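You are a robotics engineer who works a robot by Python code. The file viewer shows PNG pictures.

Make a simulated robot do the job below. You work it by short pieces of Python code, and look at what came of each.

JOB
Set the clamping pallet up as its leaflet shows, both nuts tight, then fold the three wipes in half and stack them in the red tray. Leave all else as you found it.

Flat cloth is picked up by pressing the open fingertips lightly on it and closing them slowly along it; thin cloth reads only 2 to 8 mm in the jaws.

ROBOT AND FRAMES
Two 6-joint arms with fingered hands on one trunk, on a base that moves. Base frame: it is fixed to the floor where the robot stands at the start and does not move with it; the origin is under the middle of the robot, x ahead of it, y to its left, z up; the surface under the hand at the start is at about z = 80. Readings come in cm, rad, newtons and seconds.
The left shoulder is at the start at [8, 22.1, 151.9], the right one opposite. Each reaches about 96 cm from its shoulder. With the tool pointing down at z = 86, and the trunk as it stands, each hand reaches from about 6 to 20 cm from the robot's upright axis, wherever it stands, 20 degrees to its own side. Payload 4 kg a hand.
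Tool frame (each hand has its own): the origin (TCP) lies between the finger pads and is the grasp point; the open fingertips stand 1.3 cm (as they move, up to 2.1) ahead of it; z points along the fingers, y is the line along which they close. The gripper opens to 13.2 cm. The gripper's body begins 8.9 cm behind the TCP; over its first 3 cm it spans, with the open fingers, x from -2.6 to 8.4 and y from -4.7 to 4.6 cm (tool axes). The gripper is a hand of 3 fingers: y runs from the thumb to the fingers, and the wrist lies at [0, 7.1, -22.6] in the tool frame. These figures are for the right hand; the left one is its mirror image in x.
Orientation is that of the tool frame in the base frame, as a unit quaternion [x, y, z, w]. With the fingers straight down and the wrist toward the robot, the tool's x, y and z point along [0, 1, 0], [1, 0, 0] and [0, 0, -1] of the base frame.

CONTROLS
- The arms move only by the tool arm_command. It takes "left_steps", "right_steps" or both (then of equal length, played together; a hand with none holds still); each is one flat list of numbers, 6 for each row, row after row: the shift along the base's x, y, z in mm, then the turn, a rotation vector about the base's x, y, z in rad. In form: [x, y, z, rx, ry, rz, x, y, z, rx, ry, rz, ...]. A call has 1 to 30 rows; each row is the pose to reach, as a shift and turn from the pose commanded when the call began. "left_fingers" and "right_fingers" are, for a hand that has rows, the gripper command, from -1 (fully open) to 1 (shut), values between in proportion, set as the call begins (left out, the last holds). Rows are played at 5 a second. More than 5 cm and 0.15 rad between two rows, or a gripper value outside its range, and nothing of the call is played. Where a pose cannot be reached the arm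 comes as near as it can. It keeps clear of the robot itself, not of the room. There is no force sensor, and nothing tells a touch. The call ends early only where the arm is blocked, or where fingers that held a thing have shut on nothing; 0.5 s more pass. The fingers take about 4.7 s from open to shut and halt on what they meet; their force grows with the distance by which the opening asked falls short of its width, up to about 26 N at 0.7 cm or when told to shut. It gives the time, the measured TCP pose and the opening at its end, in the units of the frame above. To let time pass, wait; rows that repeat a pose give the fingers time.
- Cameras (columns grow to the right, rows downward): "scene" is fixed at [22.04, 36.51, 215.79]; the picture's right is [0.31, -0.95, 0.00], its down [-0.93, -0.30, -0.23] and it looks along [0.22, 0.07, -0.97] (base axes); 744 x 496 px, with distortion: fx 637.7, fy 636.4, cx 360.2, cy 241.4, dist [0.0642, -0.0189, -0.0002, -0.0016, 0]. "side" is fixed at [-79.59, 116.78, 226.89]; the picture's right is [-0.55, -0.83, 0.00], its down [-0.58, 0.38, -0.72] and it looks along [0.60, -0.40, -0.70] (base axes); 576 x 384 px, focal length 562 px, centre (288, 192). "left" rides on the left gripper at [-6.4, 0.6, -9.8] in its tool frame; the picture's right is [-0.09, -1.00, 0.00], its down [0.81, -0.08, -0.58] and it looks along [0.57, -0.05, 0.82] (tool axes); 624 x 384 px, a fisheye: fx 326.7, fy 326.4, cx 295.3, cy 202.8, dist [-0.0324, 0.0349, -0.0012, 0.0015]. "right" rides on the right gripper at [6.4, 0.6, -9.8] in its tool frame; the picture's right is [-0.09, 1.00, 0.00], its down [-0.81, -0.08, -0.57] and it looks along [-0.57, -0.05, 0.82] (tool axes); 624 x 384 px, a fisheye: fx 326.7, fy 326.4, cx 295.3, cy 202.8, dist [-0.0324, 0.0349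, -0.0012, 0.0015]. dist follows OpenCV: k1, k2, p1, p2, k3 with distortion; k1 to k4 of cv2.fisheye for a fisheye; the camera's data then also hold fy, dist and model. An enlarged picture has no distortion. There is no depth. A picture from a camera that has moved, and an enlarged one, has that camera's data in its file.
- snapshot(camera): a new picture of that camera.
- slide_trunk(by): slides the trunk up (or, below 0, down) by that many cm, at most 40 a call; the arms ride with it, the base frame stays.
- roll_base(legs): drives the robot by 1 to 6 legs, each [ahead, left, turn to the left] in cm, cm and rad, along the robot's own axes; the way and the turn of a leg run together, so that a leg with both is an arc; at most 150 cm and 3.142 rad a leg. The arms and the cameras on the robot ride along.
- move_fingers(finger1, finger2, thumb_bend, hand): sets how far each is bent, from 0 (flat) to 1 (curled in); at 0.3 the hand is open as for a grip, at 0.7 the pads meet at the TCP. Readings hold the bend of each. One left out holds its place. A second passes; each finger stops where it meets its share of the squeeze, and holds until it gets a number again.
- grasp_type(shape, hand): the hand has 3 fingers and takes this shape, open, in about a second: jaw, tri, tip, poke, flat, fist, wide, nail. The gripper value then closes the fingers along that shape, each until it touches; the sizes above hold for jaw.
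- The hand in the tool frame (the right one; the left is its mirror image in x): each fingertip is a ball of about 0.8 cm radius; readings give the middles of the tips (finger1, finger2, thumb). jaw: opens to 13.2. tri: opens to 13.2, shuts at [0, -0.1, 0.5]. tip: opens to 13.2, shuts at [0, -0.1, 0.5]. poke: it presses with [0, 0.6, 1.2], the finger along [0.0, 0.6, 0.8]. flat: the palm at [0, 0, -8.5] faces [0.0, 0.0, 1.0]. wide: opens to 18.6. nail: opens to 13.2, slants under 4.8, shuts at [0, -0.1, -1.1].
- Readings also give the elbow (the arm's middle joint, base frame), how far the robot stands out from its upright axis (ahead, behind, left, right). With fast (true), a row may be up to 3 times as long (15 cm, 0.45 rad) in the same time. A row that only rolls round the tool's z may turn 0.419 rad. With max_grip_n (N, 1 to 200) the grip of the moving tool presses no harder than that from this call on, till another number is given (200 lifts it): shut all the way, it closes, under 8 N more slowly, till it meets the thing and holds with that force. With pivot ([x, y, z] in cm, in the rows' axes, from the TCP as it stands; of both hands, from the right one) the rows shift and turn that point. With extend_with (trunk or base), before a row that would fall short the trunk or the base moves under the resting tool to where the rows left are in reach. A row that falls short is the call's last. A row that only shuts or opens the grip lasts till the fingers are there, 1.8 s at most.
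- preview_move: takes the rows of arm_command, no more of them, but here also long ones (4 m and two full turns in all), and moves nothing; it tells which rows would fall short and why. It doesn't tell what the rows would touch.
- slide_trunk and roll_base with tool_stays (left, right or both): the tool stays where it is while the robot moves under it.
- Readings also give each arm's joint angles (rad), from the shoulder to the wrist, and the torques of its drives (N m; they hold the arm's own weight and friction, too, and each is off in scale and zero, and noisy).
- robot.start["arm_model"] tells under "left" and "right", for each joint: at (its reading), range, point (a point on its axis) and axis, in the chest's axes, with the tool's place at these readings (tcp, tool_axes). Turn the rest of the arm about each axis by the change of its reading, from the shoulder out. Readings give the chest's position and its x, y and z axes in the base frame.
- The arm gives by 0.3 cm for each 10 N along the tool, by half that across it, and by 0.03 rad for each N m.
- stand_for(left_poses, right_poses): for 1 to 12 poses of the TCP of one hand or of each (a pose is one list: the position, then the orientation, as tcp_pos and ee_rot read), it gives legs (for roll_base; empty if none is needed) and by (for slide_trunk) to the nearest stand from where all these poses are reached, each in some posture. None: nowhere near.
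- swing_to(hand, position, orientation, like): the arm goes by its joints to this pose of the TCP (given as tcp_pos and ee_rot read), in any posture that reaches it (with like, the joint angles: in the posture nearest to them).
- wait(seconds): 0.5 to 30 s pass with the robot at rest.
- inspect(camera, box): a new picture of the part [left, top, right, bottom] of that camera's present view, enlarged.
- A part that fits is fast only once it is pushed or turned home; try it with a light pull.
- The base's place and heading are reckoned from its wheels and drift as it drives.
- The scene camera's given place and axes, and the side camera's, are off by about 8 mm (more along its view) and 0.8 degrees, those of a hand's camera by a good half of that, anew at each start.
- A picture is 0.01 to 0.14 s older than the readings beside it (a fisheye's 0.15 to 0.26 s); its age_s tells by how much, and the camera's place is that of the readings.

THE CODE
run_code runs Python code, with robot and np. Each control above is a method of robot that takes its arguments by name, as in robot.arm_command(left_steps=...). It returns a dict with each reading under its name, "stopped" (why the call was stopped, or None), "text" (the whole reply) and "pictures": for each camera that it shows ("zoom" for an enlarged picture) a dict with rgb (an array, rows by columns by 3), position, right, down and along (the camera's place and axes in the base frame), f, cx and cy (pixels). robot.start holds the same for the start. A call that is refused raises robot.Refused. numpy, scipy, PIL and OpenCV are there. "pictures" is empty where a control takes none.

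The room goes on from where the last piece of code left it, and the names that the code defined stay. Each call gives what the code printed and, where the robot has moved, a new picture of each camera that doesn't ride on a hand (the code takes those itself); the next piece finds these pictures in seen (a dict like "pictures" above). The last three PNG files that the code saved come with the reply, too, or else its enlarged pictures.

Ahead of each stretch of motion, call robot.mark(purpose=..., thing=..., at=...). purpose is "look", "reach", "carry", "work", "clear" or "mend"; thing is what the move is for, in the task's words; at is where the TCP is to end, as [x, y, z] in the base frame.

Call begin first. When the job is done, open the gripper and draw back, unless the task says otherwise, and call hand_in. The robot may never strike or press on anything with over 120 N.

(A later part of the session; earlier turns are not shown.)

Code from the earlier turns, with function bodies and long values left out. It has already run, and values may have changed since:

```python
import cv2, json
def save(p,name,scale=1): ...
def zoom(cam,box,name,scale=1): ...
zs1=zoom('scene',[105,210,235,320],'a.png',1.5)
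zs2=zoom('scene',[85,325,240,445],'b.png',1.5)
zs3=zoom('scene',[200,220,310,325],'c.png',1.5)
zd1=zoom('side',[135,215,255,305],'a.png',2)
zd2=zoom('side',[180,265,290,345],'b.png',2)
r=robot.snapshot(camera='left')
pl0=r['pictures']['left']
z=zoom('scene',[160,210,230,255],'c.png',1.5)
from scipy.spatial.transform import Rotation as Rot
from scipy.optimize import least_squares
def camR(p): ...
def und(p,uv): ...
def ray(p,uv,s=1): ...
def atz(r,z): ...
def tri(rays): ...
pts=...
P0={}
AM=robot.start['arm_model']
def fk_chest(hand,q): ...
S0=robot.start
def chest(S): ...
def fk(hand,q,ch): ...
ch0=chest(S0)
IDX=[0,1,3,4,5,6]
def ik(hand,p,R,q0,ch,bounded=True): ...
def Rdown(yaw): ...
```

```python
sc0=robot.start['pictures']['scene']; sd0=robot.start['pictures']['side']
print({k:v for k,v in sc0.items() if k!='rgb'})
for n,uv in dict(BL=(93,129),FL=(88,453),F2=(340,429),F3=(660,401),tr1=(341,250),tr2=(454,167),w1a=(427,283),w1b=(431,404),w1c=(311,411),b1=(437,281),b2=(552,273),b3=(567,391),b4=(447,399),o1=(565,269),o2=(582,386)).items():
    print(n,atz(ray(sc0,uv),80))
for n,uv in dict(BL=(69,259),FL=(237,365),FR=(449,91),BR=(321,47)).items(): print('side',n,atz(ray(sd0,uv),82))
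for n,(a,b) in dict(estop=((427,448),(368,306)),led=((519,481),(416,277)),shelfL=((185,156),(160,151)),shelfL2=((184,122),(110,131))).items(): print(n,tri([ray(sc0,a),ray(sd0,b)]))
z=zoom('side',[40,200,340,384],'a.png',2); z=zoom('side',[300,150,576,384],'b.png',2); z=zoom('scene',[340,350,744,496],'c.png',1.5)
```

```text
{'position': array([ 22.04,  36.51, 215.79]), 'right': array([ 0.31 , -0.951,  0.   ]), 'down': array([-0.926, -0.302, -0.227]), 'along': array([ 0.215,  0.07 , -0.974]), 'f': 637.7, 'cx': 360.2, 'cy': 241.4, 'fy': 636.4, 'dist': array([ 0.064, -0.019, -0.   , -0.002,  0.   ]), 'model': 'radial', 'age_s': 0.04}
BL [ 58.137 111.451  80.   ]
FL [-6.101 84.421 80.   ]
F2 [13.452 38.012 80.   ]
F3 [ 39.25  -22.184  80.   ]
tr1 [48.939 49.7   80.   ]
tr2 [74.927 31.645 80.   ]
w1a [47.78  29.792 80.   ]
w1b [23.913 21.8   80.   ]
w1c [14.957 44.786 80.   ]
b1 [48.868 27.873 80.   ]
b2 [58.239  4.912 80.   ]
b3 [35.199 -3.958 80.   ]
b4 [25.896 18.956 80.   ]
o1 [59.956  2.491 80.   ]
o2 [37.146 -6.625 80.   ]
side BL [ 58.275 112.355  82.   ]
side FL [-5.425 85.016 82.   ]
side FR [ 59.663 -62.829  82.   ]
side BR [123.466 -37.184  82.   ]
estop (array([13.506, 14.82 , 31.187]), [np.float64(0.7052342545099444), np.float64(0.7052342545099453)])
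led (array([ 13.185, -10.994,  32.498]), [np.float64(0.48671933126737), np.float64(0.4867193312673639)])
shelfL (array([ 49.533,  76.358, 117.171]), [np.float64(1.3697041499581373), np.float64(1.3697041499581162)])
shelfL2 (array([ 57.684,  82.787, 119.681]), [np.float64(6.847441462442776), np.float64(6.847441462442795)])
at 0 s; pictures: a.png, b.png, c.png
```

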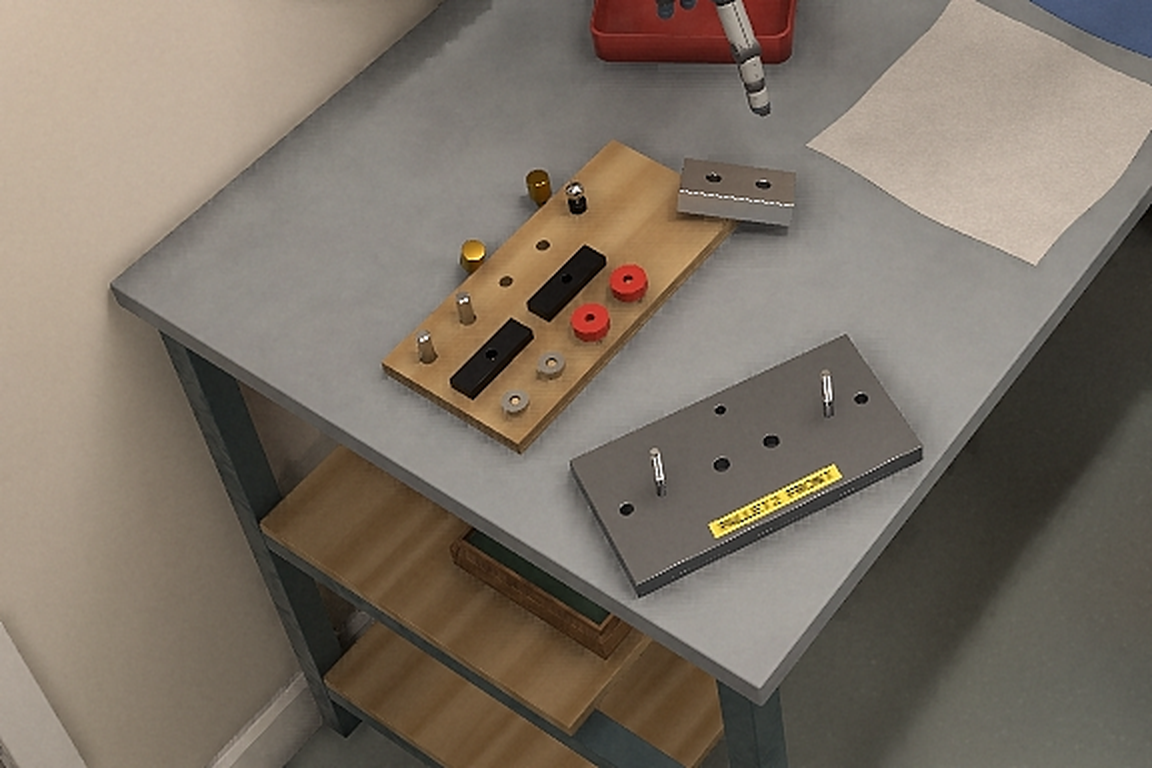

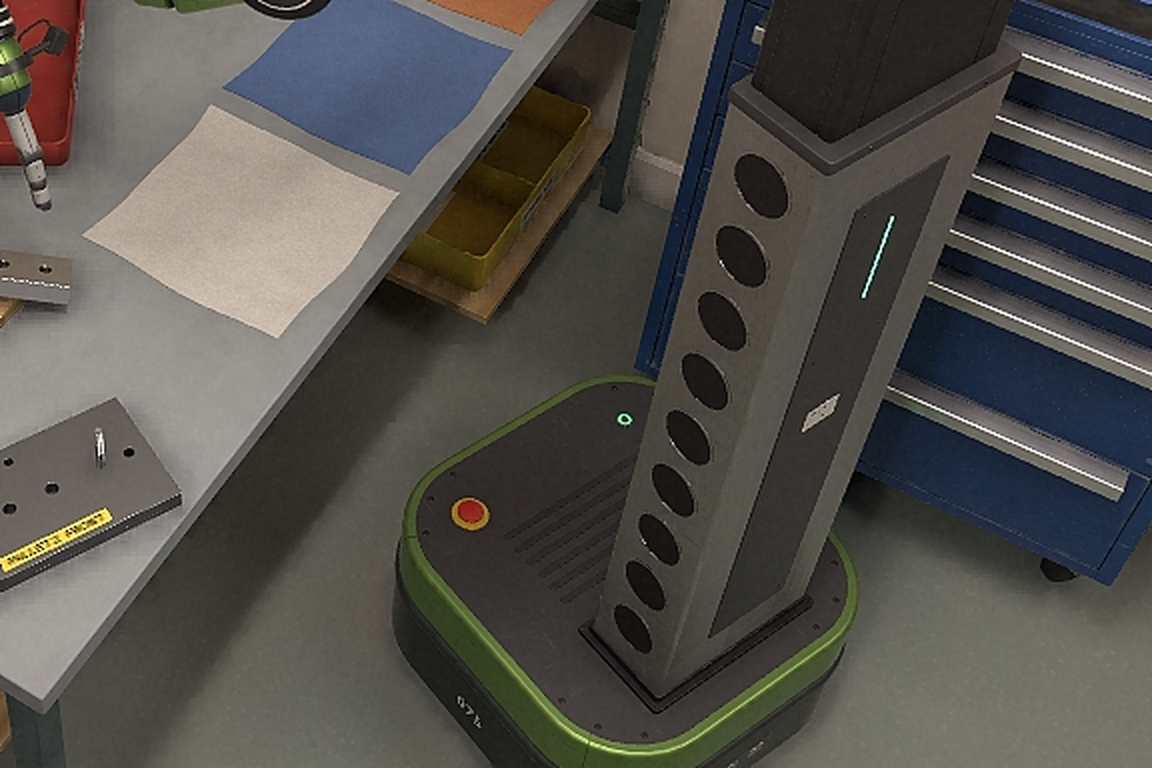

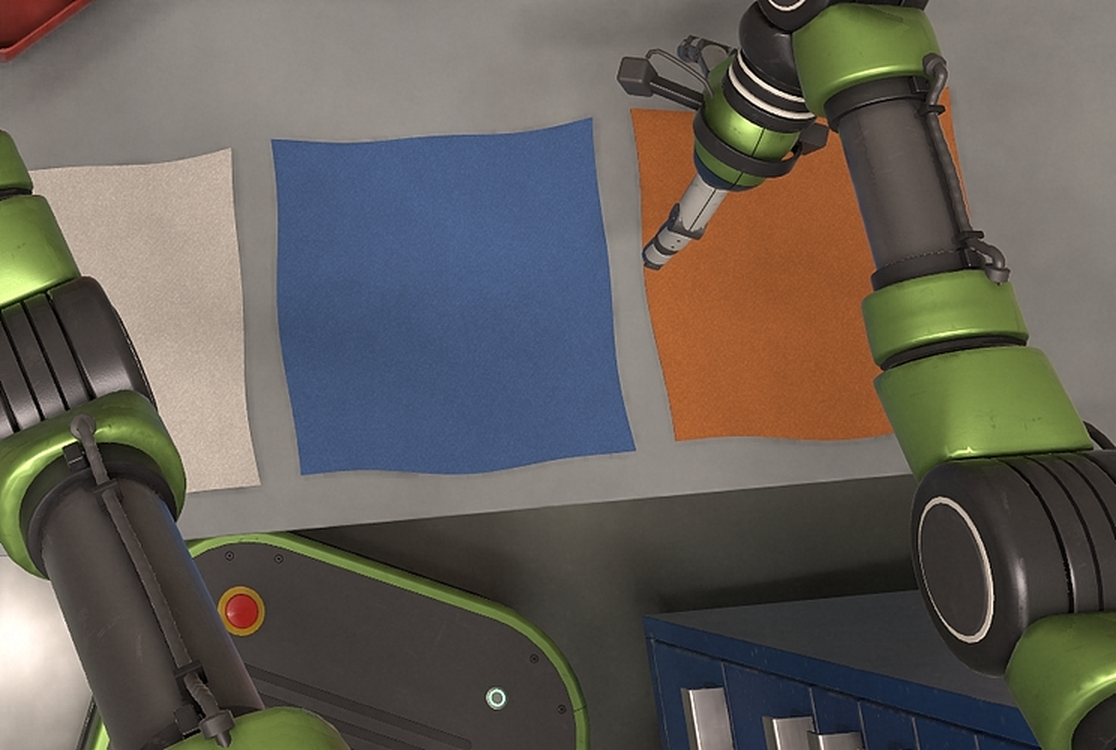

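```python
def margins(hand,q):
    rg=np.array(AM[hand]['range'])[IDX]; x=q[IDX]
    return np.minimum(x-rg[:,0],rg[:,1]-x)
sh=np.array([8,22.1])
for dz in(5,0,-8,-15):
  ch=(ch0[0]+[0,0,dz],ch0[1])
  for r in(25,32,40,48,55,60):
    p=np.array([sh[0]+r,sh[1],84.])
    q,e=ik('left',p,Rdown(-90),np.array([0,0.4,0,1.0,0,-0.7,-3.0]),ch,False)
    out={}
    for sgn in(1,-1):
        qq=q.copy()
        for d in range(0,271,30):
            yaw=-90+sgn*d
            qq,e=ik('left',p,Rdown(yaw),qq,ch,False)
            m=margins('left',qq)
            out[yaw]=('X' if e>0.05 else '')+f'{qq[5]:.1f}/{qq[6]:.1f}'
    print(dz,r,'q1,q3',q[[1,3]],' '.join(f'{k}:{out[k]}' for k in sorted(out) if -270<=k<=120))
```

```text
5 25 q1,q3 [-0.257  1.548] -270:-1.5/-5.1 -240:-1.2/-4.7 -210:-0.8/-4.2 -180:-0.5/-3.1 -150:-0.8/-2.1 -120:-1.2/-1.6 -90:-1.5/-1.2 -60:-1.8/-0.8 -30:-1.9/-0.4 0:-2.0/-0.0 30:-1.9/0.4 60:-1.8/0.8 90:-1.5/1.2 120:-1.2/1.6
5 32 q1,q3 [-0.081  1.386] -270:-1.5/-5.0 -240:-1.2/-4.7 -210:-0.8/-4.1 -180:-0.6/-3.1 -150:-0.8/-2.2 -120:-1.2/-1.6 -90:-1.5/-1.2 -60:-1.8/-0.9 -30:-1.9/-0.4 0:-2.0/-0.0 30:-1.9/0.4 60:-1.8/0.9 90:-1.5/1.2 120:-1.2/1.6
5 40 q1,q3 [0.142 1.129] -270:-1.5/-5.0 -240:-1.1/-4.6 -210:-0.8/-4.1 -180:-0.6/-3.1 -150:-0.8/-2.2 -120:-1.1/-1.7 -90:-1.5/-1.2 -60:-1.7/-0.8 -30:-1.8/-0.4 0:-1.9/-0.0 30:-1.8/0.4 60:-1.7/0.8 90:-1.5/1.2 120:-1.1/1.7
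5 48 q1,q3 [0.43  0.708] -270:-1.3/-5.1 -240:-1.1/-4.7 -210:-0.7/-4.1 -180:-0.6/-3.1 -150:-0.7/-2.2 -120:-1.1/-1.6 -90:-1.3/-1.2 -60:X-1.4/-0.7 -30:X-1.5/-0.4 0:X-1.6/-0.0 30:X-1.5/0.4 60:X-1.4/0.7 90:-1.3/1.2 120:-1.1/1.6
5 55 q1,q3 [0.72  0.212] -270:X-1.1/1.0 -240:X-0.8/1.4 -210:-0.4/1.2 -180:-0.1/0.0 -150:-0.4/-1.2 -120:X-0.8/-1.4 -90:X-1.1/-1.0 -60:X-1.3/-0.7 -30:X-1.4/-0.4 0:X-1.5/-0.0 30:X-1.4/0.4 60:X-1.3/0.7 90:X-1.1/1.0 120:X-0.8/1.4
5 60 q1,q3 [0.746 0.212] -270:X-1.0/-5.3 -240:X-0.8/-4.9 -210:X-0.4/-4.5 -180:X-0.2/-3.1 -150:X-0.4/-1.8 -120:X-0.8/-1.3 -90:X-1.0/-1.0 -60:X-1.2/-0.7 -30:X-1.4/-0.4 0:X-1.4/-0.0 30:X-1.4/0.4 60:X-1.2/0.7 90:X-1.0/1.0 120:X-0.8/1.3
0 25 q1,q3 [-0.299  1.735] -270:-1.6/-5.0 -240:-1.3/-4.6 -210:-0.9/-4.1 -180:-0.7/-3.1 -150:-0.9/-2.2 -120:-1.3/-1.7 -90:-1.6/-1.3 -60:-1.9/-0.9 -30:-2.1/-0.5 0:-2.2/-0.0 30:-2.1/0.5 60:-1.9/0.9 90:-1.6/1.3 120:-1.3/1.7
0 32 q1,q3 [-0.122  1.58 ] -270:-1.6/-5.0 -240:-1.3/-4.5 -210:-0.9/-4.0 -180:-0.7/-3.1 -150:-0.9/-2.3 -120:-1.3/-1.7 -90:-1.6/-1.3 -60:-1.9/-0.9 -30:-2.1/-0.5 0:-2.1/-0.0 30:-2.1/0.5 60:-1.9/0.9 90:-1.6/1.3 120:-1.3/1.7
0 40 q1,q3 [0.092 1.345] -270:-1.6/-4.9 -240:-1.3/-4.5 -210:-0.9/-4.0 -180:-0.8/-3.1 -150:-0.9/-2.3 -120:-1.3/-1.8 -90:-1.6/-1.4 -60:-1.8/-0.9 -30:-2.0/-0.5 0:-2.1/-0.0 30:-2.0/0.5 60:-1.8/0.9 90:-1.6/1.4 120:-1.3/1.8
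0 48 q1,q3 [0.337 1.014] -270:-1.5/-5.0 -240:-1.2/-4.5 -210:-0.9/-4.0 -180:-0.7/-3.1 -150:-0.9/-2.3 -120:-1.2/-1.8 -90:-1.5/-1.3 -60:-1.7/-0.9 -30:-1.8/-0.4 0:-1.8/-0.0 30:-1.8/0.4 60:-1.7/0.9 90:-1.5/1.3 120:-1.2/1.8
0 55 q1,q3 [0.673 0.444] -270:-1.3/-5.1 -240:-1.1/-4.6 -210:-0.8/-4.0 -180:-0.7/-3.1 -150:-0.8/-2.3 -120:-1.1/-1.7 -90:-1.3/-1.2 -60:X-1.4/-0.7 -30:X-1.6/-0.4 0:X-1.6/-0.0 30:X-1.6/0.4 60:X-1.4/0.7 90:-1.3/1.2 120:-1.1/1.7
0 60 q1,q3 [0.812 0.212] -270:X-1.1/-42.9 -240:X-0.9/-42.5 -210:-0.4/-42.5 -180:-0.0/-3.2 -150:-0.4/-1.5 -120:X-0.9/-1.5 -90:X-1.1/-1.1 -60:X-1.4/-0.7 -30:X-1.5/-0.4 0:X-1.5/-0.0 30:X-1.5/0.4 60:X-1.4/0.7 90:X-1.1/1.1 120:X-0.9/1.5
-8 25 q1,q3 [-0.327  1.991] -270:-1.8/-4.9 -240:-1.5/-4.5 -210:-1.1/-4.0 -180:-0.9/-3.1 -150:-1.1/-2.3 -120:-1.5/-1.8 -90:-1.8/-1.4 -60:-2.1/-1.0 -30:-2.3/-0.6 0:-2.4/-0.0 30:-2.3/0.6 60:-2.1/1.0 90:-1.8/1.4 120:-1.5/1.8
-8 32 q1,q3 [-0.145  1.836] -270:-1.8/-4.8 -240:-1.5/-4.4 -210:-1.1/-3.9 -180:-1.0/-3.1 -150:-1.1/-2.4 -120:-1.5/-1.9 -90:-1.8/-1.5 -60:-2.1/-1.1 -30:-2.3/-0.6 0:-2.4/-0.0 30:-2.3/0.6 60:-2.1/1.1 90:-1.8/1.5 120:-1.5/1.9
-8 40 q1,q3 [0.064 1.613] -270:-1.8/-4.8 -240:-1.4/-4.4 -210:-1.1/-3.8 -180:-1.0/-3.1 -150:-1.1/-2.4 -120:-1.4/-1.9 -90:-1.8/-1.5 -60:-2.0/-1.1 -30:-2.3/-0.6 0:-2.3/-0.0 30:-2.3/0.6 60:-2.0/1.1 90:-1.8/1.5 120:-1.4/1.9
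-8 48 q1,q3 [0.285 1.327] -270:-1.7/-4.8 -240:-1.4/-4.4 -210:-1.1/-3.8 -180:-1.0/-3.1 -150:-1.1/-2.5 -120:-1.4/-1.9 -90:-1.7/-1.5 -60:-2.0/-1.0 -30:-2.1/-0.6 0:-2.2/-0.0 30:-2.1/0.6 60:-2.0/1.0 90:-1.7/1.5 120:-1.4/1.9
-8 55 q1,q3 [0.511 0.981] -270:-1.6/-4.9 -240:-1.3/-4.4 -210:-1.0/-3.8 -180:-0.9/-3.1 -150:-1.0/-2.4 -120:-1.3/-1.9 -90:-1.6/-1.4 -60:-1.8/-1.0 -30:-1.9/-0.5 0:X-1.8/-0.0 30:-1.9/0.5 60:-1.8/1.0 90:-1.6/1.4 120:-1.3/1.9
-8 60 q1,q3 [0.75 0.56] -270:-1.4/-5.0 -240:-1.2/-4.5 -210:-1.0/-3.9 -180:-0.8/-3.1 -150:-1.0/-2.4 -120:-1.2/-1.8 -90:-1.4/-1.3 -60:X-1.6/-0.8 -30:X-1.7/-0.4 0:X-1.7/-0.0 30:X-1.7/0.4 60:X-1.6/0.8 90:-1.4/1.3 120:-1.2/1.8
-15 25 q1,q3 [-0.31   2.183] -270:-2.0/-4.7 -240:-1.6/-4.4 -210:-1.3/-3.9 -180:-1.1/-3.1 -150:-1.3/-2.4 -120:-1.6/-1.9 -90:-2.0/-1.6 -60:-2.3/-1.2 -30:-2.5/-0.7 0:-2.6/-0.0 30:-2.5/0.7 60:-2.3/1.2 90:-2.0/1.6 120:-1.6/1.9
-15 32 q1,q3 [-0.123  2.021] -270:-2.0/-4.7 -240:-1.6/-4.3 -210:-1.3/-3.8 -180:-1.2/-3.1 -150:-1.3/-2.5 -120:-1.6/-2.0 -90:-2.0/-1.6 -60:-2.3/-1.2 -30:-2.5/-0.7 0:-2.6/-0.0 30:-2.5/0.7 60:-2.3/1.2 90:-2.0/1.6 120:-1.6/2.0
-15 40 q1,q3 [0.082 1.796] -270:-1.9/-4.6 -240:-1.6/-4.2 -210:-1.3/-3.8 -180:-1.2/-3.1 -150:-1.3/-2.5 -120:-1.6/-2.0 -90:-1.9/-1.6 -60:-2.2/-1.2 -30:-2.4/-0.7 0:-2.5/-0.0 30:-2.4/0.7 60:-2.2/1.2 90:-1.9/1.6 120:-1.6/2.0
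-15 48 q1,q3 [0.291 1.522] -270:-1.8/-4.7 -240:-1.5/-4.2 -210:-1.3/-3.7 -180:-1.2/-3.1 -150:-1.3/-2.5 -120:-1.5/-2.0 -90:-1.8/-1.6 -60:-2.1/-1.2 -30:-2.3/-0.6 0:-2.4/-0.0 30:-2.3/0.6 60:-2.1/1.2 90:-1.8/1.6 120:-1.5/2.0
-15 55 q1,q3 [0.492 1.217] -270:-1.8/-4.7 -240:-1.5/-4.3 -210:-1.2/-3.8 -180:-1.1/-3.1 -150:-1.2/-2.5 -120:-1.5/-2.0 -90:-1.8/-1.6 -60:-2.0/-1.1 -30:-2.2/-0.6 0:-2.2/-0.0 30:-2.2/0.6 60:-2.0/1.1 90:-1.8/1.6 120:-1.5/2.0
-15 60 q1,q3 [0.666 0.923] -270:-1.7/-4.8 -240:-1.4/-4.3 -210:-1.2/-3.8 -180:-1.1/-3.1 -150:-1.2/-2.5 -120:-1.4/-2.0 -90:-1.7/-1.5 -60:-1.9/-1.0 -30:X-1.9/-0.5 0:X-1.9/-0.0 30:X-1.9/0.5 60:-1.9/1.0 90:-1.7/1.5 120:-1.4/2.0
at 0 s; pictures: none, as the robot has not moved
```

```python
za=zoom('left',[300,60,500,250],'a.png',2); print({k:v for k,v in za.items() if k!='rgb'},za['rgb'].shape)
zb=zoom('left',[30,100,170,250],'b.png',2); print({k:v for k,v in zb.items() if k!='rgb'})
zc=zoom('left',[420,160,560,280],'c.png',2); print({k:v for k,v in zc.items() if k!='rgb'})
print(robot.stand_for(left_poses=[[35,93,83,*Rot.from_matrix(Rdown(177)).as_quat()],[10.5,65.3,84,*Rot.from_matrix(Rdown(177)).as_quat()],[46,77,83,*Rot.from_matrix(Rdown(177)).as_quat()]])['text'])
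```

```text
{'position': array([ 44.82,  52.93, 102.39]), 'right': array([-0.996, -0.091,  0.003]), 'down': array([-0.073,  0.816,  0.574]), 'along': array([-0.054,  0.572, -0.819]), 'f': 800.0, 'cx': -11.6, 'cy': 465.5, 'age_s': 0.168} (624, 624, 3)
{'position': array([ 44.82,  52.93, 102.39]), 'right': array([-0.996, -0.091,  0.003]), 'down': array([-0.073,  0.816,  0.574]), 'along': array([-0.054,  0.572, -0.819]), 'f': 879.5, 'cx': 981.4, 'cy': 417.9, 'age_s': 0.168}
{'position': array([ 44.82,  52.93, 102.39]), 'right': array([-0.996, -0.091,  0.003]), 'down': array([-0.073,  0.816,  0.574]), 'along': array([-0.054,  0.572, -0.819]), 'f': 909.9, 'cx': -367.2, 'cy': 246.0, 'age_s': 0.168}
legs: [[-7.5, 30.0, 0.0]]
by: -20.0
at 0 s; pictures: scene, side, a.png, b.png, c.png
```

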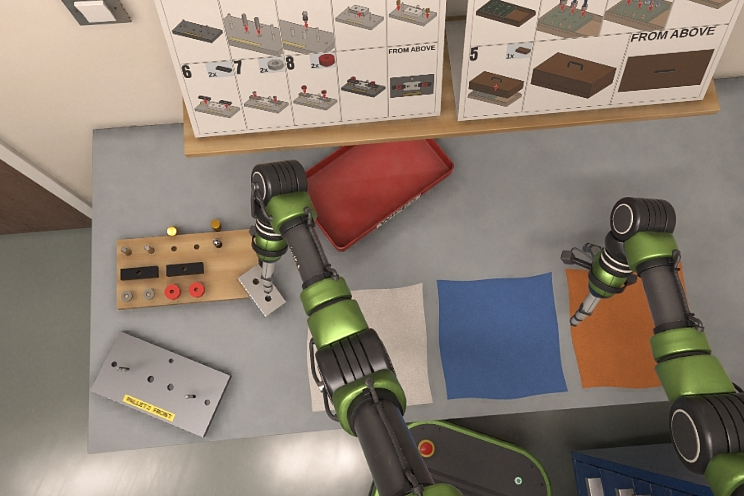

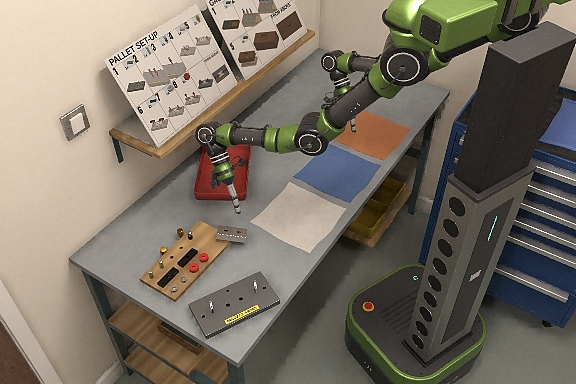

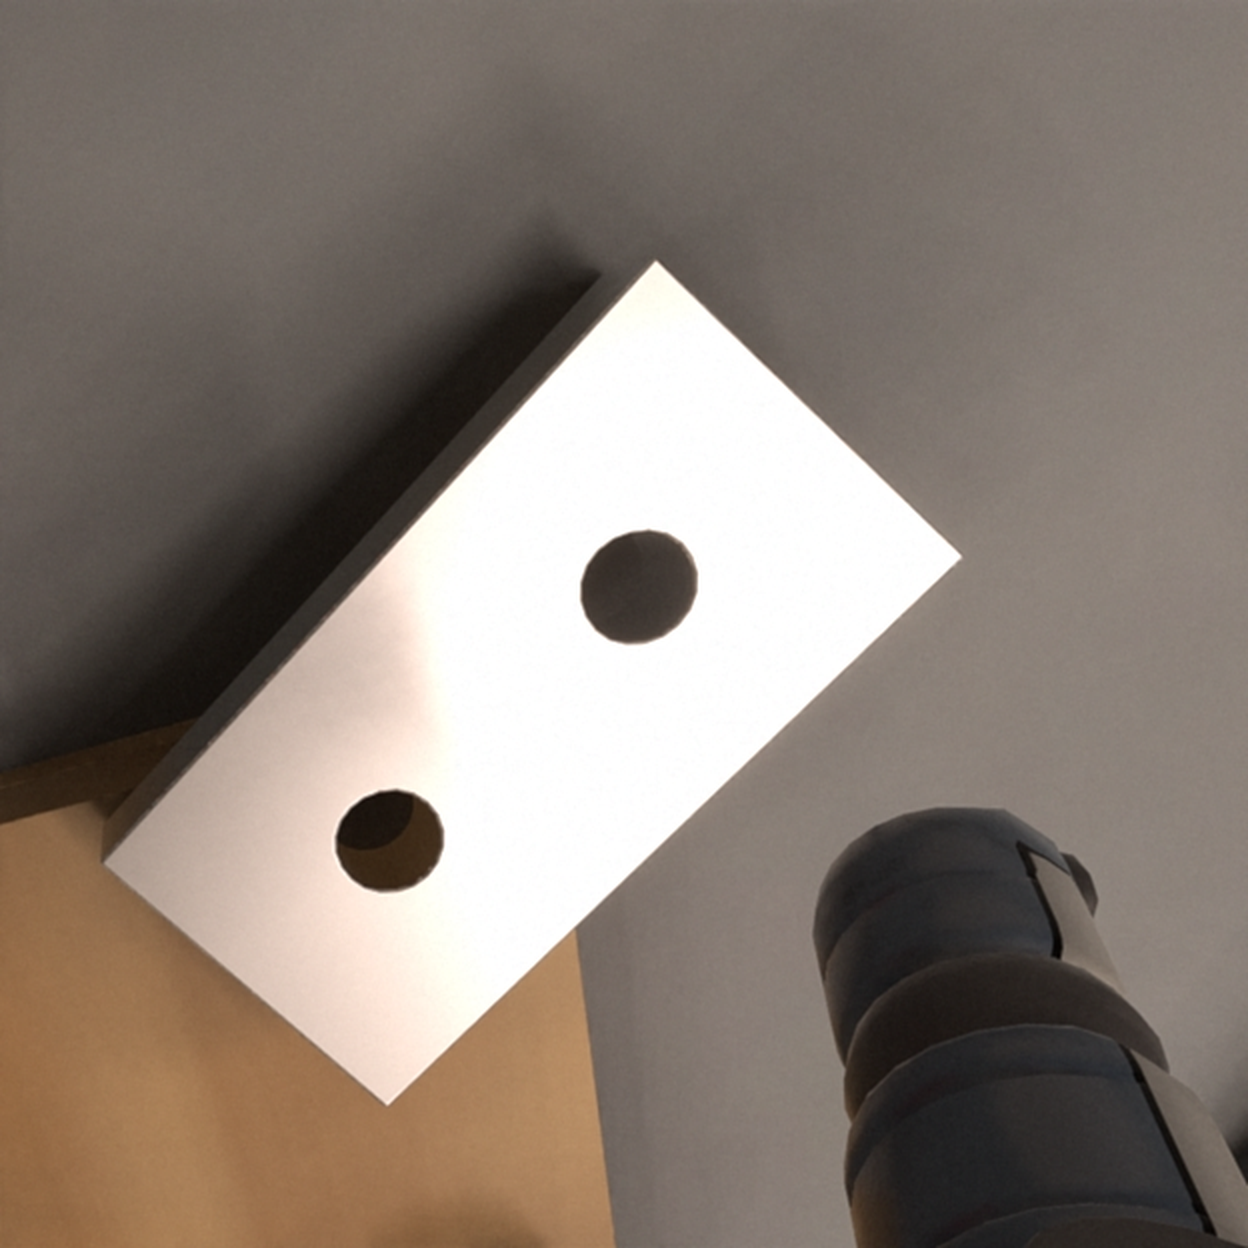

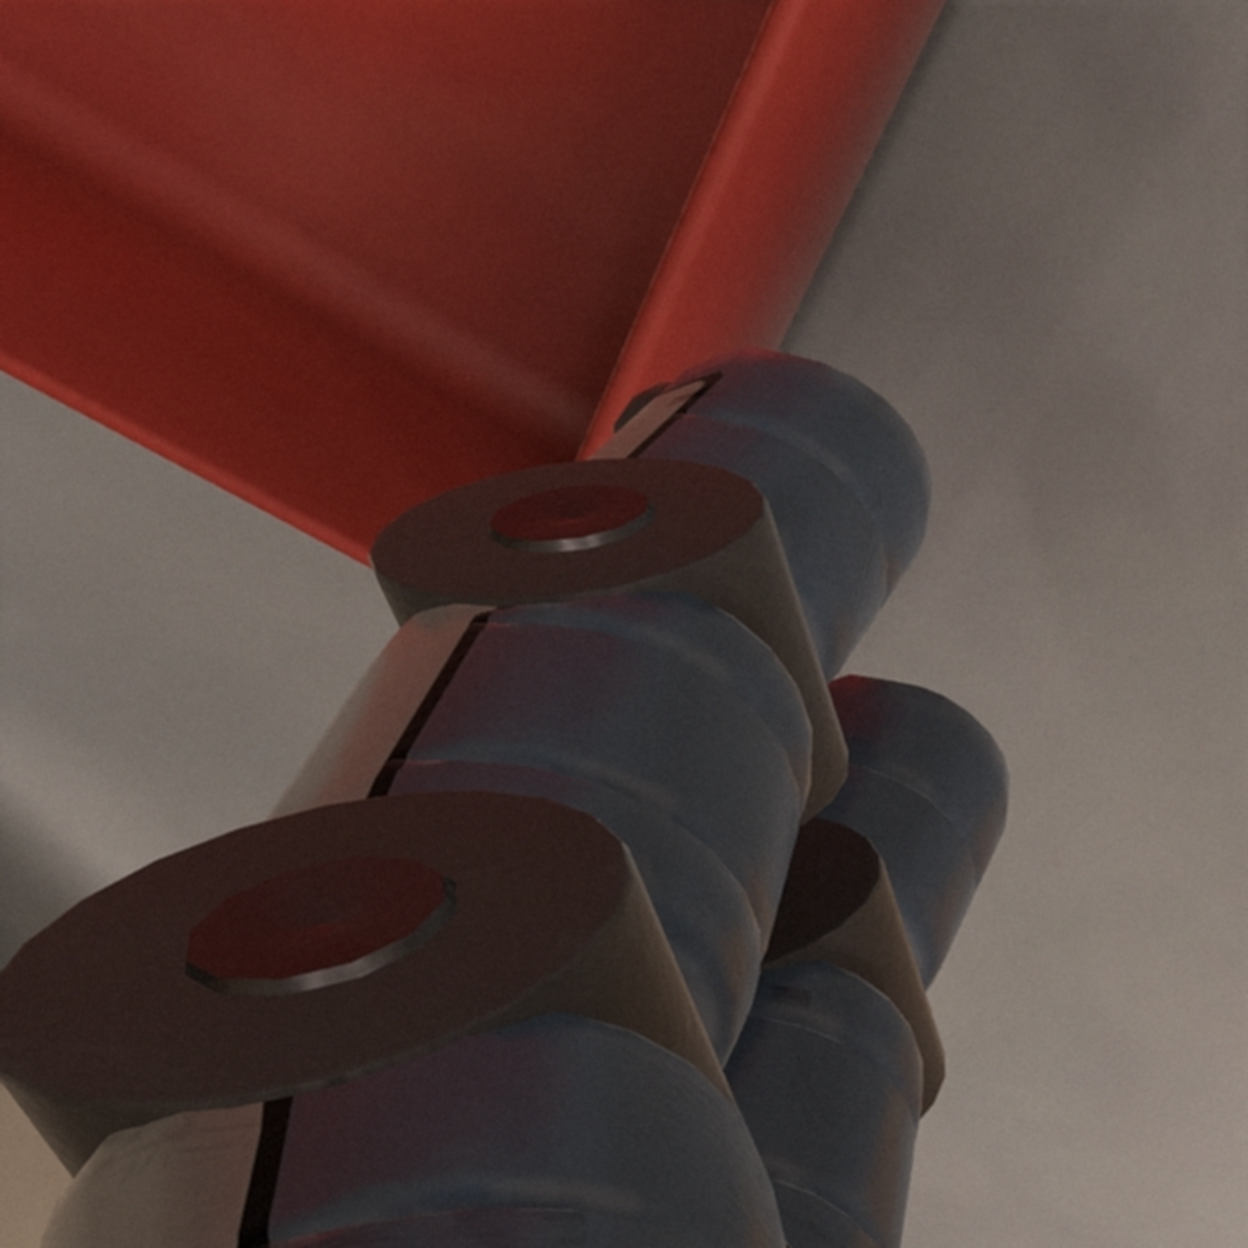

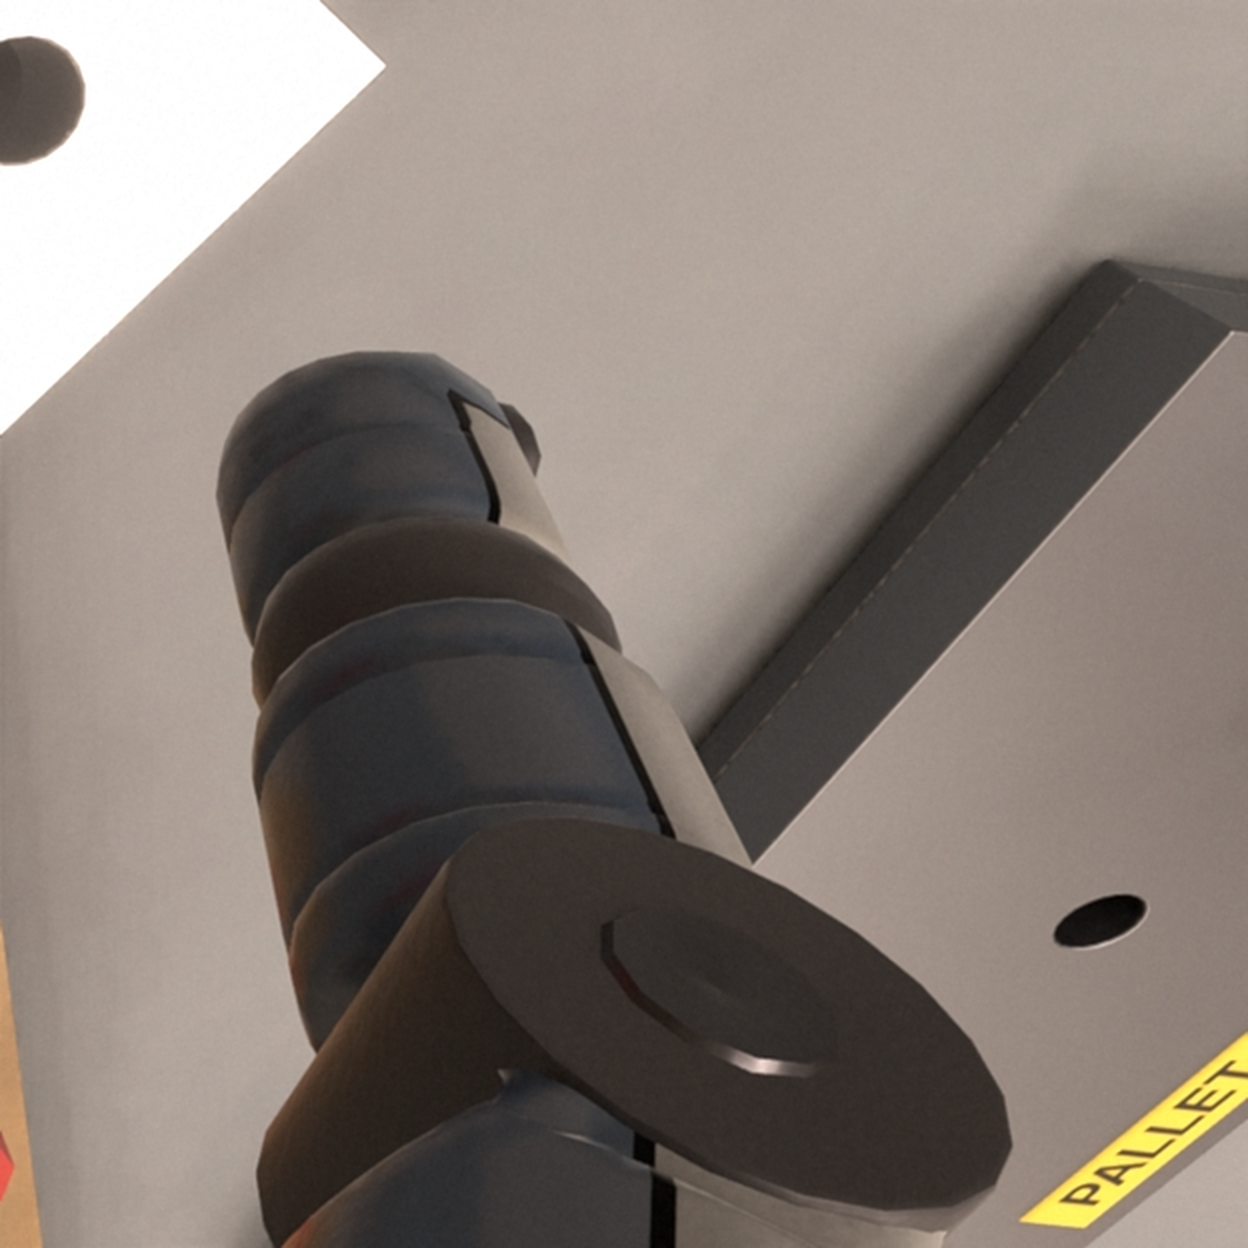

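```python
import time, pickle
VIEWS={}
def tiles(cam,boxes):
    return [robot.inspect(camera=cam,box=[int(b) for b in bx])['pictures']['zoom'] for bx in boxes]
def proj(p,X):
    X=np.array(X,float).reshape(-1,3); c=(X-p['position'])@camR(p)
    return projc(p,c)
def projc(p,c):
    K=np.array([[p['f'],0,p['cx']],[0,p.get('fy',p['f']),p['cy']],[0,0,1.]])
    if p.get('model')=='fisheye':
        r=np.hypot(c[:,0],c[:,1])+1e-12; th=np.arctan2(r,c[:,2]); k=p['dist']
        td=th*(1+k[0]*th**2+k[1]*th**4+k[2]*th**6+k[3]*th**8)
        return np.c_[p['f']*td*c[:,0]/r+p['cx'],p['fy']*td*c[:,1]/r+p['cy']]
    if 'dist' in p:
        return cv2.projectPoints(c.reshape(-1,1,3),np.zeros(3),np.zeros(3),K,np.array(p['dist'],float))[0].reshape(-1,2)
    return c[:,:2]/c[:,2:]*p['f']+[p['cx'],p['cy']]
def grab(name,S,cam='left',grid=True):
    t=time.time()
    p=robot.snapshot(camera=cam)['pictures'][cam]
    T=[]
    if grid:
        T=tiles(cam,[[x,y,x+110,y+110] for y in (0,91,182,274) for x in (60,140,220,300,380,460)])
    VIEWS[name]=dict(full=p,tiles=T,cam=cam,p=np.array(S[cam+'_tcp_pos']),R=Rot.from_quat(S[cam+'_ee_rot']).as_matrix(),S={k:v for k,v in S.items() if k!='pictures'})
    print('grab',name,round(time.time()-t,1),'s')
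    return VIEWS[name]
v=grab('start',S0)
print(repr(v['full']['position']),repr(v['full']['right']),S0['left_tcp_pos'],S0['left_ee_rot'])
print([round(t['f']) for t in v['tiles']])
FIX0={'scene':tiles('scene',[[x,y,x+120,y+80] for x,y in((110,210),(110,250),(195,210),(195,250),(85,325),(125,350),(125,365))]),
      'side':tiles('side',[[x,y,x+96,y+64] for x,y in((138,240),(160,215),(185,268),(190,280))])}
```

```text
grab start 13.5 s
array([ 44.82,  52.93, 102.39]) array([-0.996, -0.091,  0.003]) [44.25, 59.38, 92.56] [0.707, 0.707, -0.001, 0.0]
[968, 1242, 1400, 1330, 1143, 787, 1179, 1547, 1735, 1685, 1376, 980, 1222, 1584, 1772, 1714, 1418, 1020, 1023, 1342, 1497, 1430, 1218, 837]
at 0 s; pictures: 055_zoom.png, 056_zoom.png, 057_zoom.png
```

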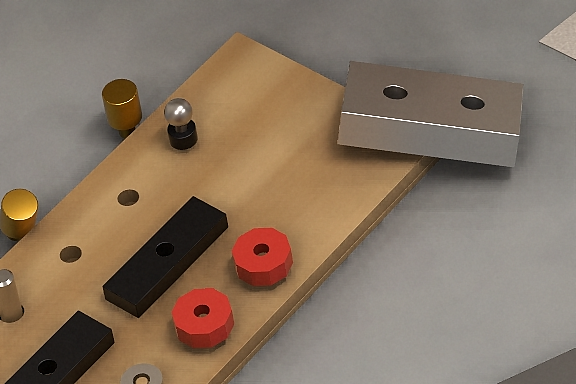

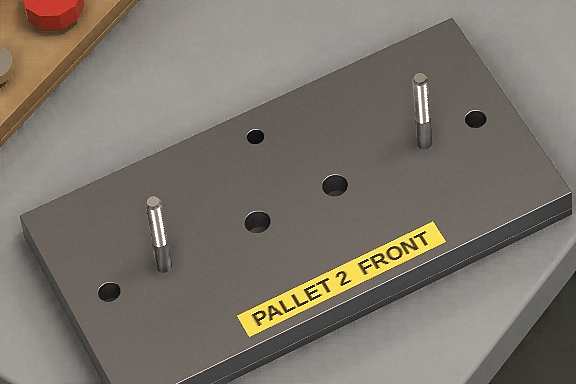

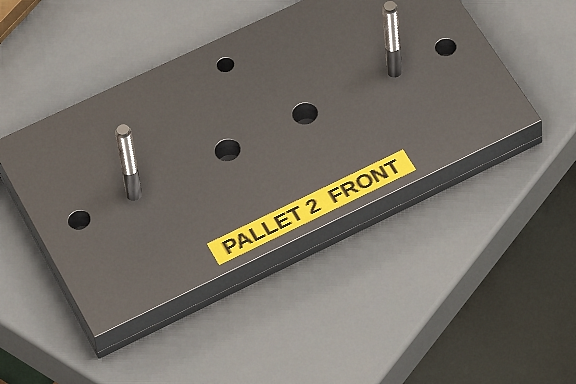

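```python
def brief(S,h='left'):
    print('t',S['time_s'],'stopped',S['stopped'],h,S[h+'_tcp_pos'],S[h+'_ee_rot'],'w',S[h+'_width'],'q',S[h+'_joint angles'],'tq',S[h+'_joint torques'],'tips',S[h+'_fingertips'],'chest',S['chest position'])
robot.mark(purpose='reach',thing='first dowel on the parts board',at=[31,88,92.5])
S=robot.roll_base(legs=[[-13.5,29,0]])
print(S['text'])
v=grab('A',S); save(v['full'],'a.png',2)
```

```text
time_s: 3.1
left_tcp_pos: [30.84, 87.92, 92.55]
left_ee_rot: [0.706, 0.708, -0.001, 0.0]
left_width: 13.2
left_shape: jaw
left_bend: [0.3, 0.3, 0.3]
left_fingertips: [[-1.16, 7.36, 0.5], [1.19, 7.41, 0.49], [0.05, -7.48, 0.37]]
left_joint angles: [0.712, 0.557, 0.0, 0.927, -0.48, -2.004, -0.799]
left_joint torques: [1.68, 27.61, -1.3, 6.75, -0.25, -0.26, -0.02]
left_elbow: [12.1, 65.8, 122.1]
right_tcp_pos: [43.36, 29.29, 92.49]
right_ee_rot: [0.707, 0.707, -0.002, -0.001]
right_width: 13.2
right_shape: jaw
right_bend: [0.3, 0.3, 0.3]
right_fingertips: [[1.2, 7.37, 0.5], [-1.27, 7.41, 0.46], [0.04, -7.49, 0.37]]
right_joint angles: [-0.387, 0.703, 0.0, 0.67, 0.272, -2.019, 0.424]
right_joint torques: [-0.02, 19.77, 0.5, 5.42, 0.41, -0.28, -0.09]
right_elbow: [19.8, 16.8, 125.7]
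trunk travel left (down, up): [-77.1, 6.9]
robot x, y, heading: [-13.21, 28.64, -0.004]
stands out: [70.0, 29.0, 65.0, 31.0]
chest position: [-12.83, 28.74, 151.86]
chest axes: [[1.0, 0.0015, -0.0032], [-0.0015, 1.0, -0.0011], [0.0032, 0.0011, 1.0]]
grab A 11.9 s
at 3 s; pictures: scene, side, a.png
```

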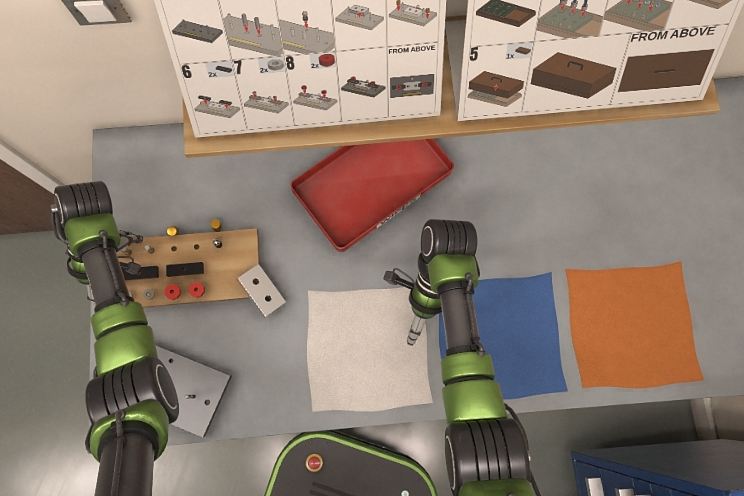

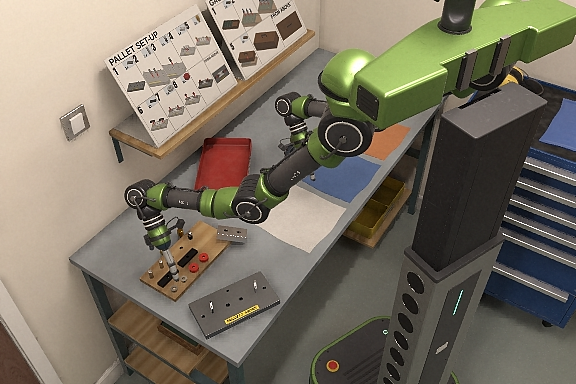

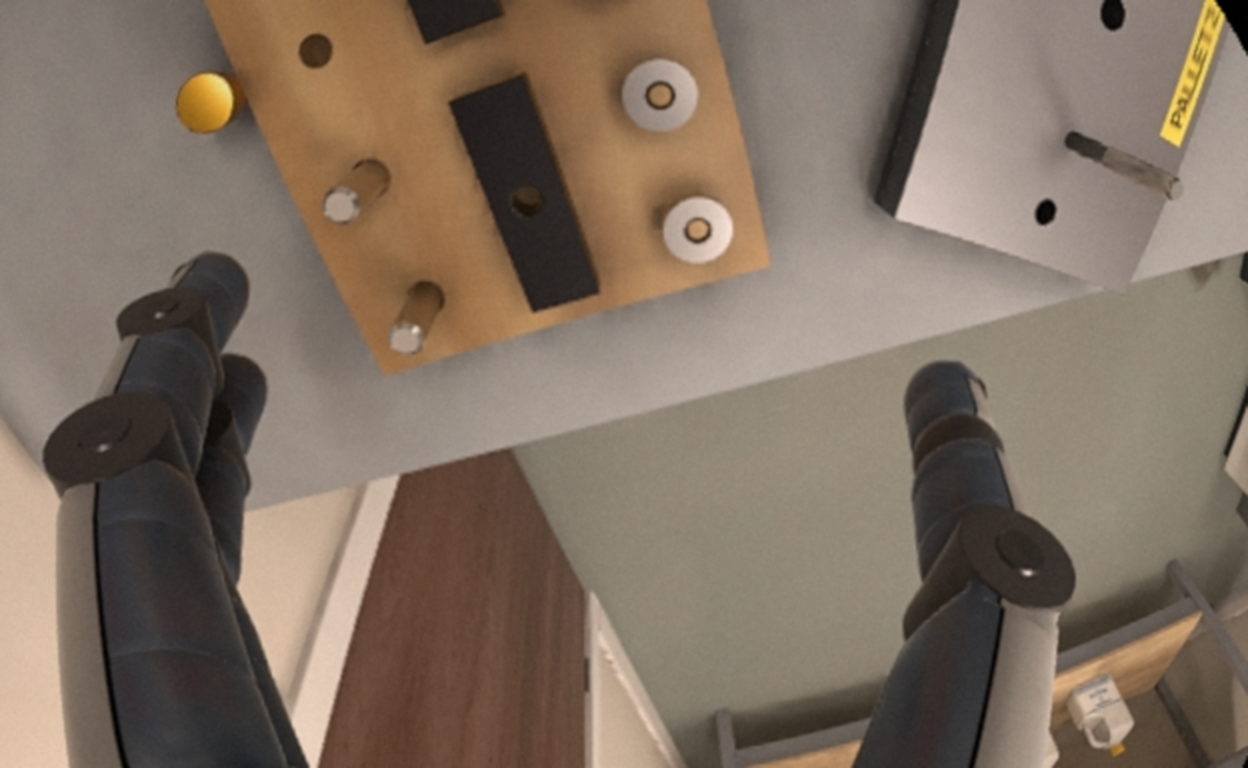

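```python
from scipy.spatial.transform import Slerp
LAST={'S':S}
def pose(S,h='left'): return np.array(S[h+'_tcp_pos'],float),Rot.from_quat(S[h+'_ee_rot']).as_matrix()
CMD={h:pose(S,h) for h in('left','right')}
def rows_of(h,poses):
    p0,R0=CMD[h]; out=[]
    for p,R in poses: out+=list((np.array(p)-p0)*10)+list(Rot.from_matrix(R@R0.T).as_rotvec())
    return [float(a) for a in out]
def check(h,poses,S=None,show=True,dz=0):
    S=S or LAST['S']; q=np.array(S[h+'_joint angles']); ch=chest(S); ch=(ch[0]+[0,0,dz],ch[1]); res=[]
    for p,R in poses:
        q,e=ik(h,np.array(p,float),R,q,ch,False); res.append((q,e))
        if show: print(np.array(p),q[IDX],'err %.2f'%e,'marg %.2f'%margins(h,q).min())
    return res
def tilt(R,heading,deg):  # swing the finger direction toward the heading by deg
    a=np.radians(heading); ax=np.array([np.sin(a),-np.cos(a),0])
    return Rot.from_rotvec(ax*np.radians(deg)).as_matrix()@R
print(tilt(Rdown(0),0,10)[:,2])
def path1(n=24):
    out=[]
    for i in range(1,n+1):
        s=i/n; yaw=177*s
        p=(1-s)*CMD['left'][0]+s*np.array([34.5,92.5,90.])
        t=12*np.sin(np.pi*min(1,s/0.7))
        out.append((p,tilt(Rdown(yaw),46,t)))
    return out
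pp=path1(); _=check('left',pp+[([35,93,83],Rdown(177))])
print(robot.preview_move(left_steps=rows_of('left',pp+[([35,93,83],Rdown(177))]))['text'])
zw=zoom('scene',[280,120,720,420],'a.png',1.5)
```

```text
[ 0.174  0.    -0.985]
[30.992 88.111 92.444] [ 0.723  0.567  0.906 -0.412 -2.008 -0.66 ] err 0.00 marg -0.00
[31.145 88.302 92.337] [ 0.736  0.561  0.92  -0.34  -2.021 -0.53 ] err 0.00 marg -0.01
[31.297 88.493 92.231] [ 0.75   0.552  0.936 -0.264 -2.029 -0.401] err 0.00 marg -0.02
[31.45  88.683 92.125] [ 0.766  0.544  0.951 -0.184 -2.029 -0.274] err 0.00 marg -0.02
[31.602 88.874 92.019] [ 0.782  0.537  0.964 -0.102 -2.024 -0.15 ] err 0.00 marg -0.02
[31.755 89.065 91.912] [ 0.798  0.531  0.972 -0.02  -2.013 -0.029] err 0.00 marg -0.01
[31.907 89.256 91.806] [ 0.815  0.528  0.975  0.063 -1.997  0.089] err 0.00 marg 0.01
[32.06  89.447 91.7  ] [ 0.831  0.527  0.972  0.143 -1.977  0.205] err 0.00 marg 0.03
[32.212 89.638 91.594] [ 0.847  0.53   0.963  0.222 -1.952  0.319] err 0.00 marg 0.05
[32.365 89.828 91.487] [ 0.862  0.536  0.948  0.297 -1.924  0.431] err 0.00 marg 0.08
[32.517 90.019 91.381] [ 0.876  0.545  0.926  0.368 -1.892  0.542] err 0.00 marg 0.11
[32.67  90.21  91.275] [ 0.889  0.557  0.9    0.433 -1.857  0.653] err 0.00 marg 0.15
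[32.823 90.401 91.169] [ 0.9    0.571  0.869  0.493 -1.816  0.763] err 0.00 marg 0.19
[32.975 90.592 91.062] [ 0.909  0.586  0.834  0.546 -1.772  0.874] err 0.00 marg 0.24
[33.127 90.782 90.956] [ 0.917  0.603  0.798  0.592 -1.723  0.984] err 0.00 marg 0.28
[33.28  90.973 90.85 ] [ 0.923  0.62   0.762  0.63  -1.67   1.095] err 0.00 marg 0.34
[33.432 91.164 90.744] [ 0.927  0.628  0.744  0.66  -1.613  1.206] err 0.00 marg 0.39
[33.585 91.355 90.638] [ 0.931  0.599  0.792  0.684 -1.551  1.313] err 0.00 marg 0.46
[33.737 91.546 90.531] [ 0.932  0.571  0.837  0.7   -1.484  1.421] err 0.00 marg 0.52
[33.89  91.737 90.425] [ 0.932  0.544  0.879  0.707 -1.413  1.529] err 0.00 marg 0.59
[34.042 91.927 90.319] [ 0.93   0.518  0.919  0.704 -1.34   1.639] err 0.00 marg 0.67
[34.195 92.118 90.213] [ 0.925  0.495  0.954  0.691 -1.264  1.752] err 0.00 marg 0.74
[34.347 92.309 90.106] [ 0.919  0.473  0.986  0.667 -1.187  1.87 ] err 0.00 marg 0.82
[34.5 92.5 90. ] [ 0.91   0.454  1.013  0.63  -1.111  1.994] err 0.00 marg 0.90
[35 93 83] [ 0.908  0.621  0.508  0.778 -0.851  1.733] err 0.00 marg 0.47
left hand would fall short: row 2, 3, 4, 5, 6, 7 (row 2: joint 5 at its end (1 is at the shoulder); short by 0.2 cm and 0.14 rad; another posture of the arm reaches the last pose; with extend_with the robot looks for a place from which the rows are in reach)
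left fingertips at the last pose, as now bent (base frame): [[27.5, 94.5, 82.6], [27.4, 92.1, 82.6], [42.3, 92.5, 82.7]]
at 3 s; pictures: scene, side, a.png
```

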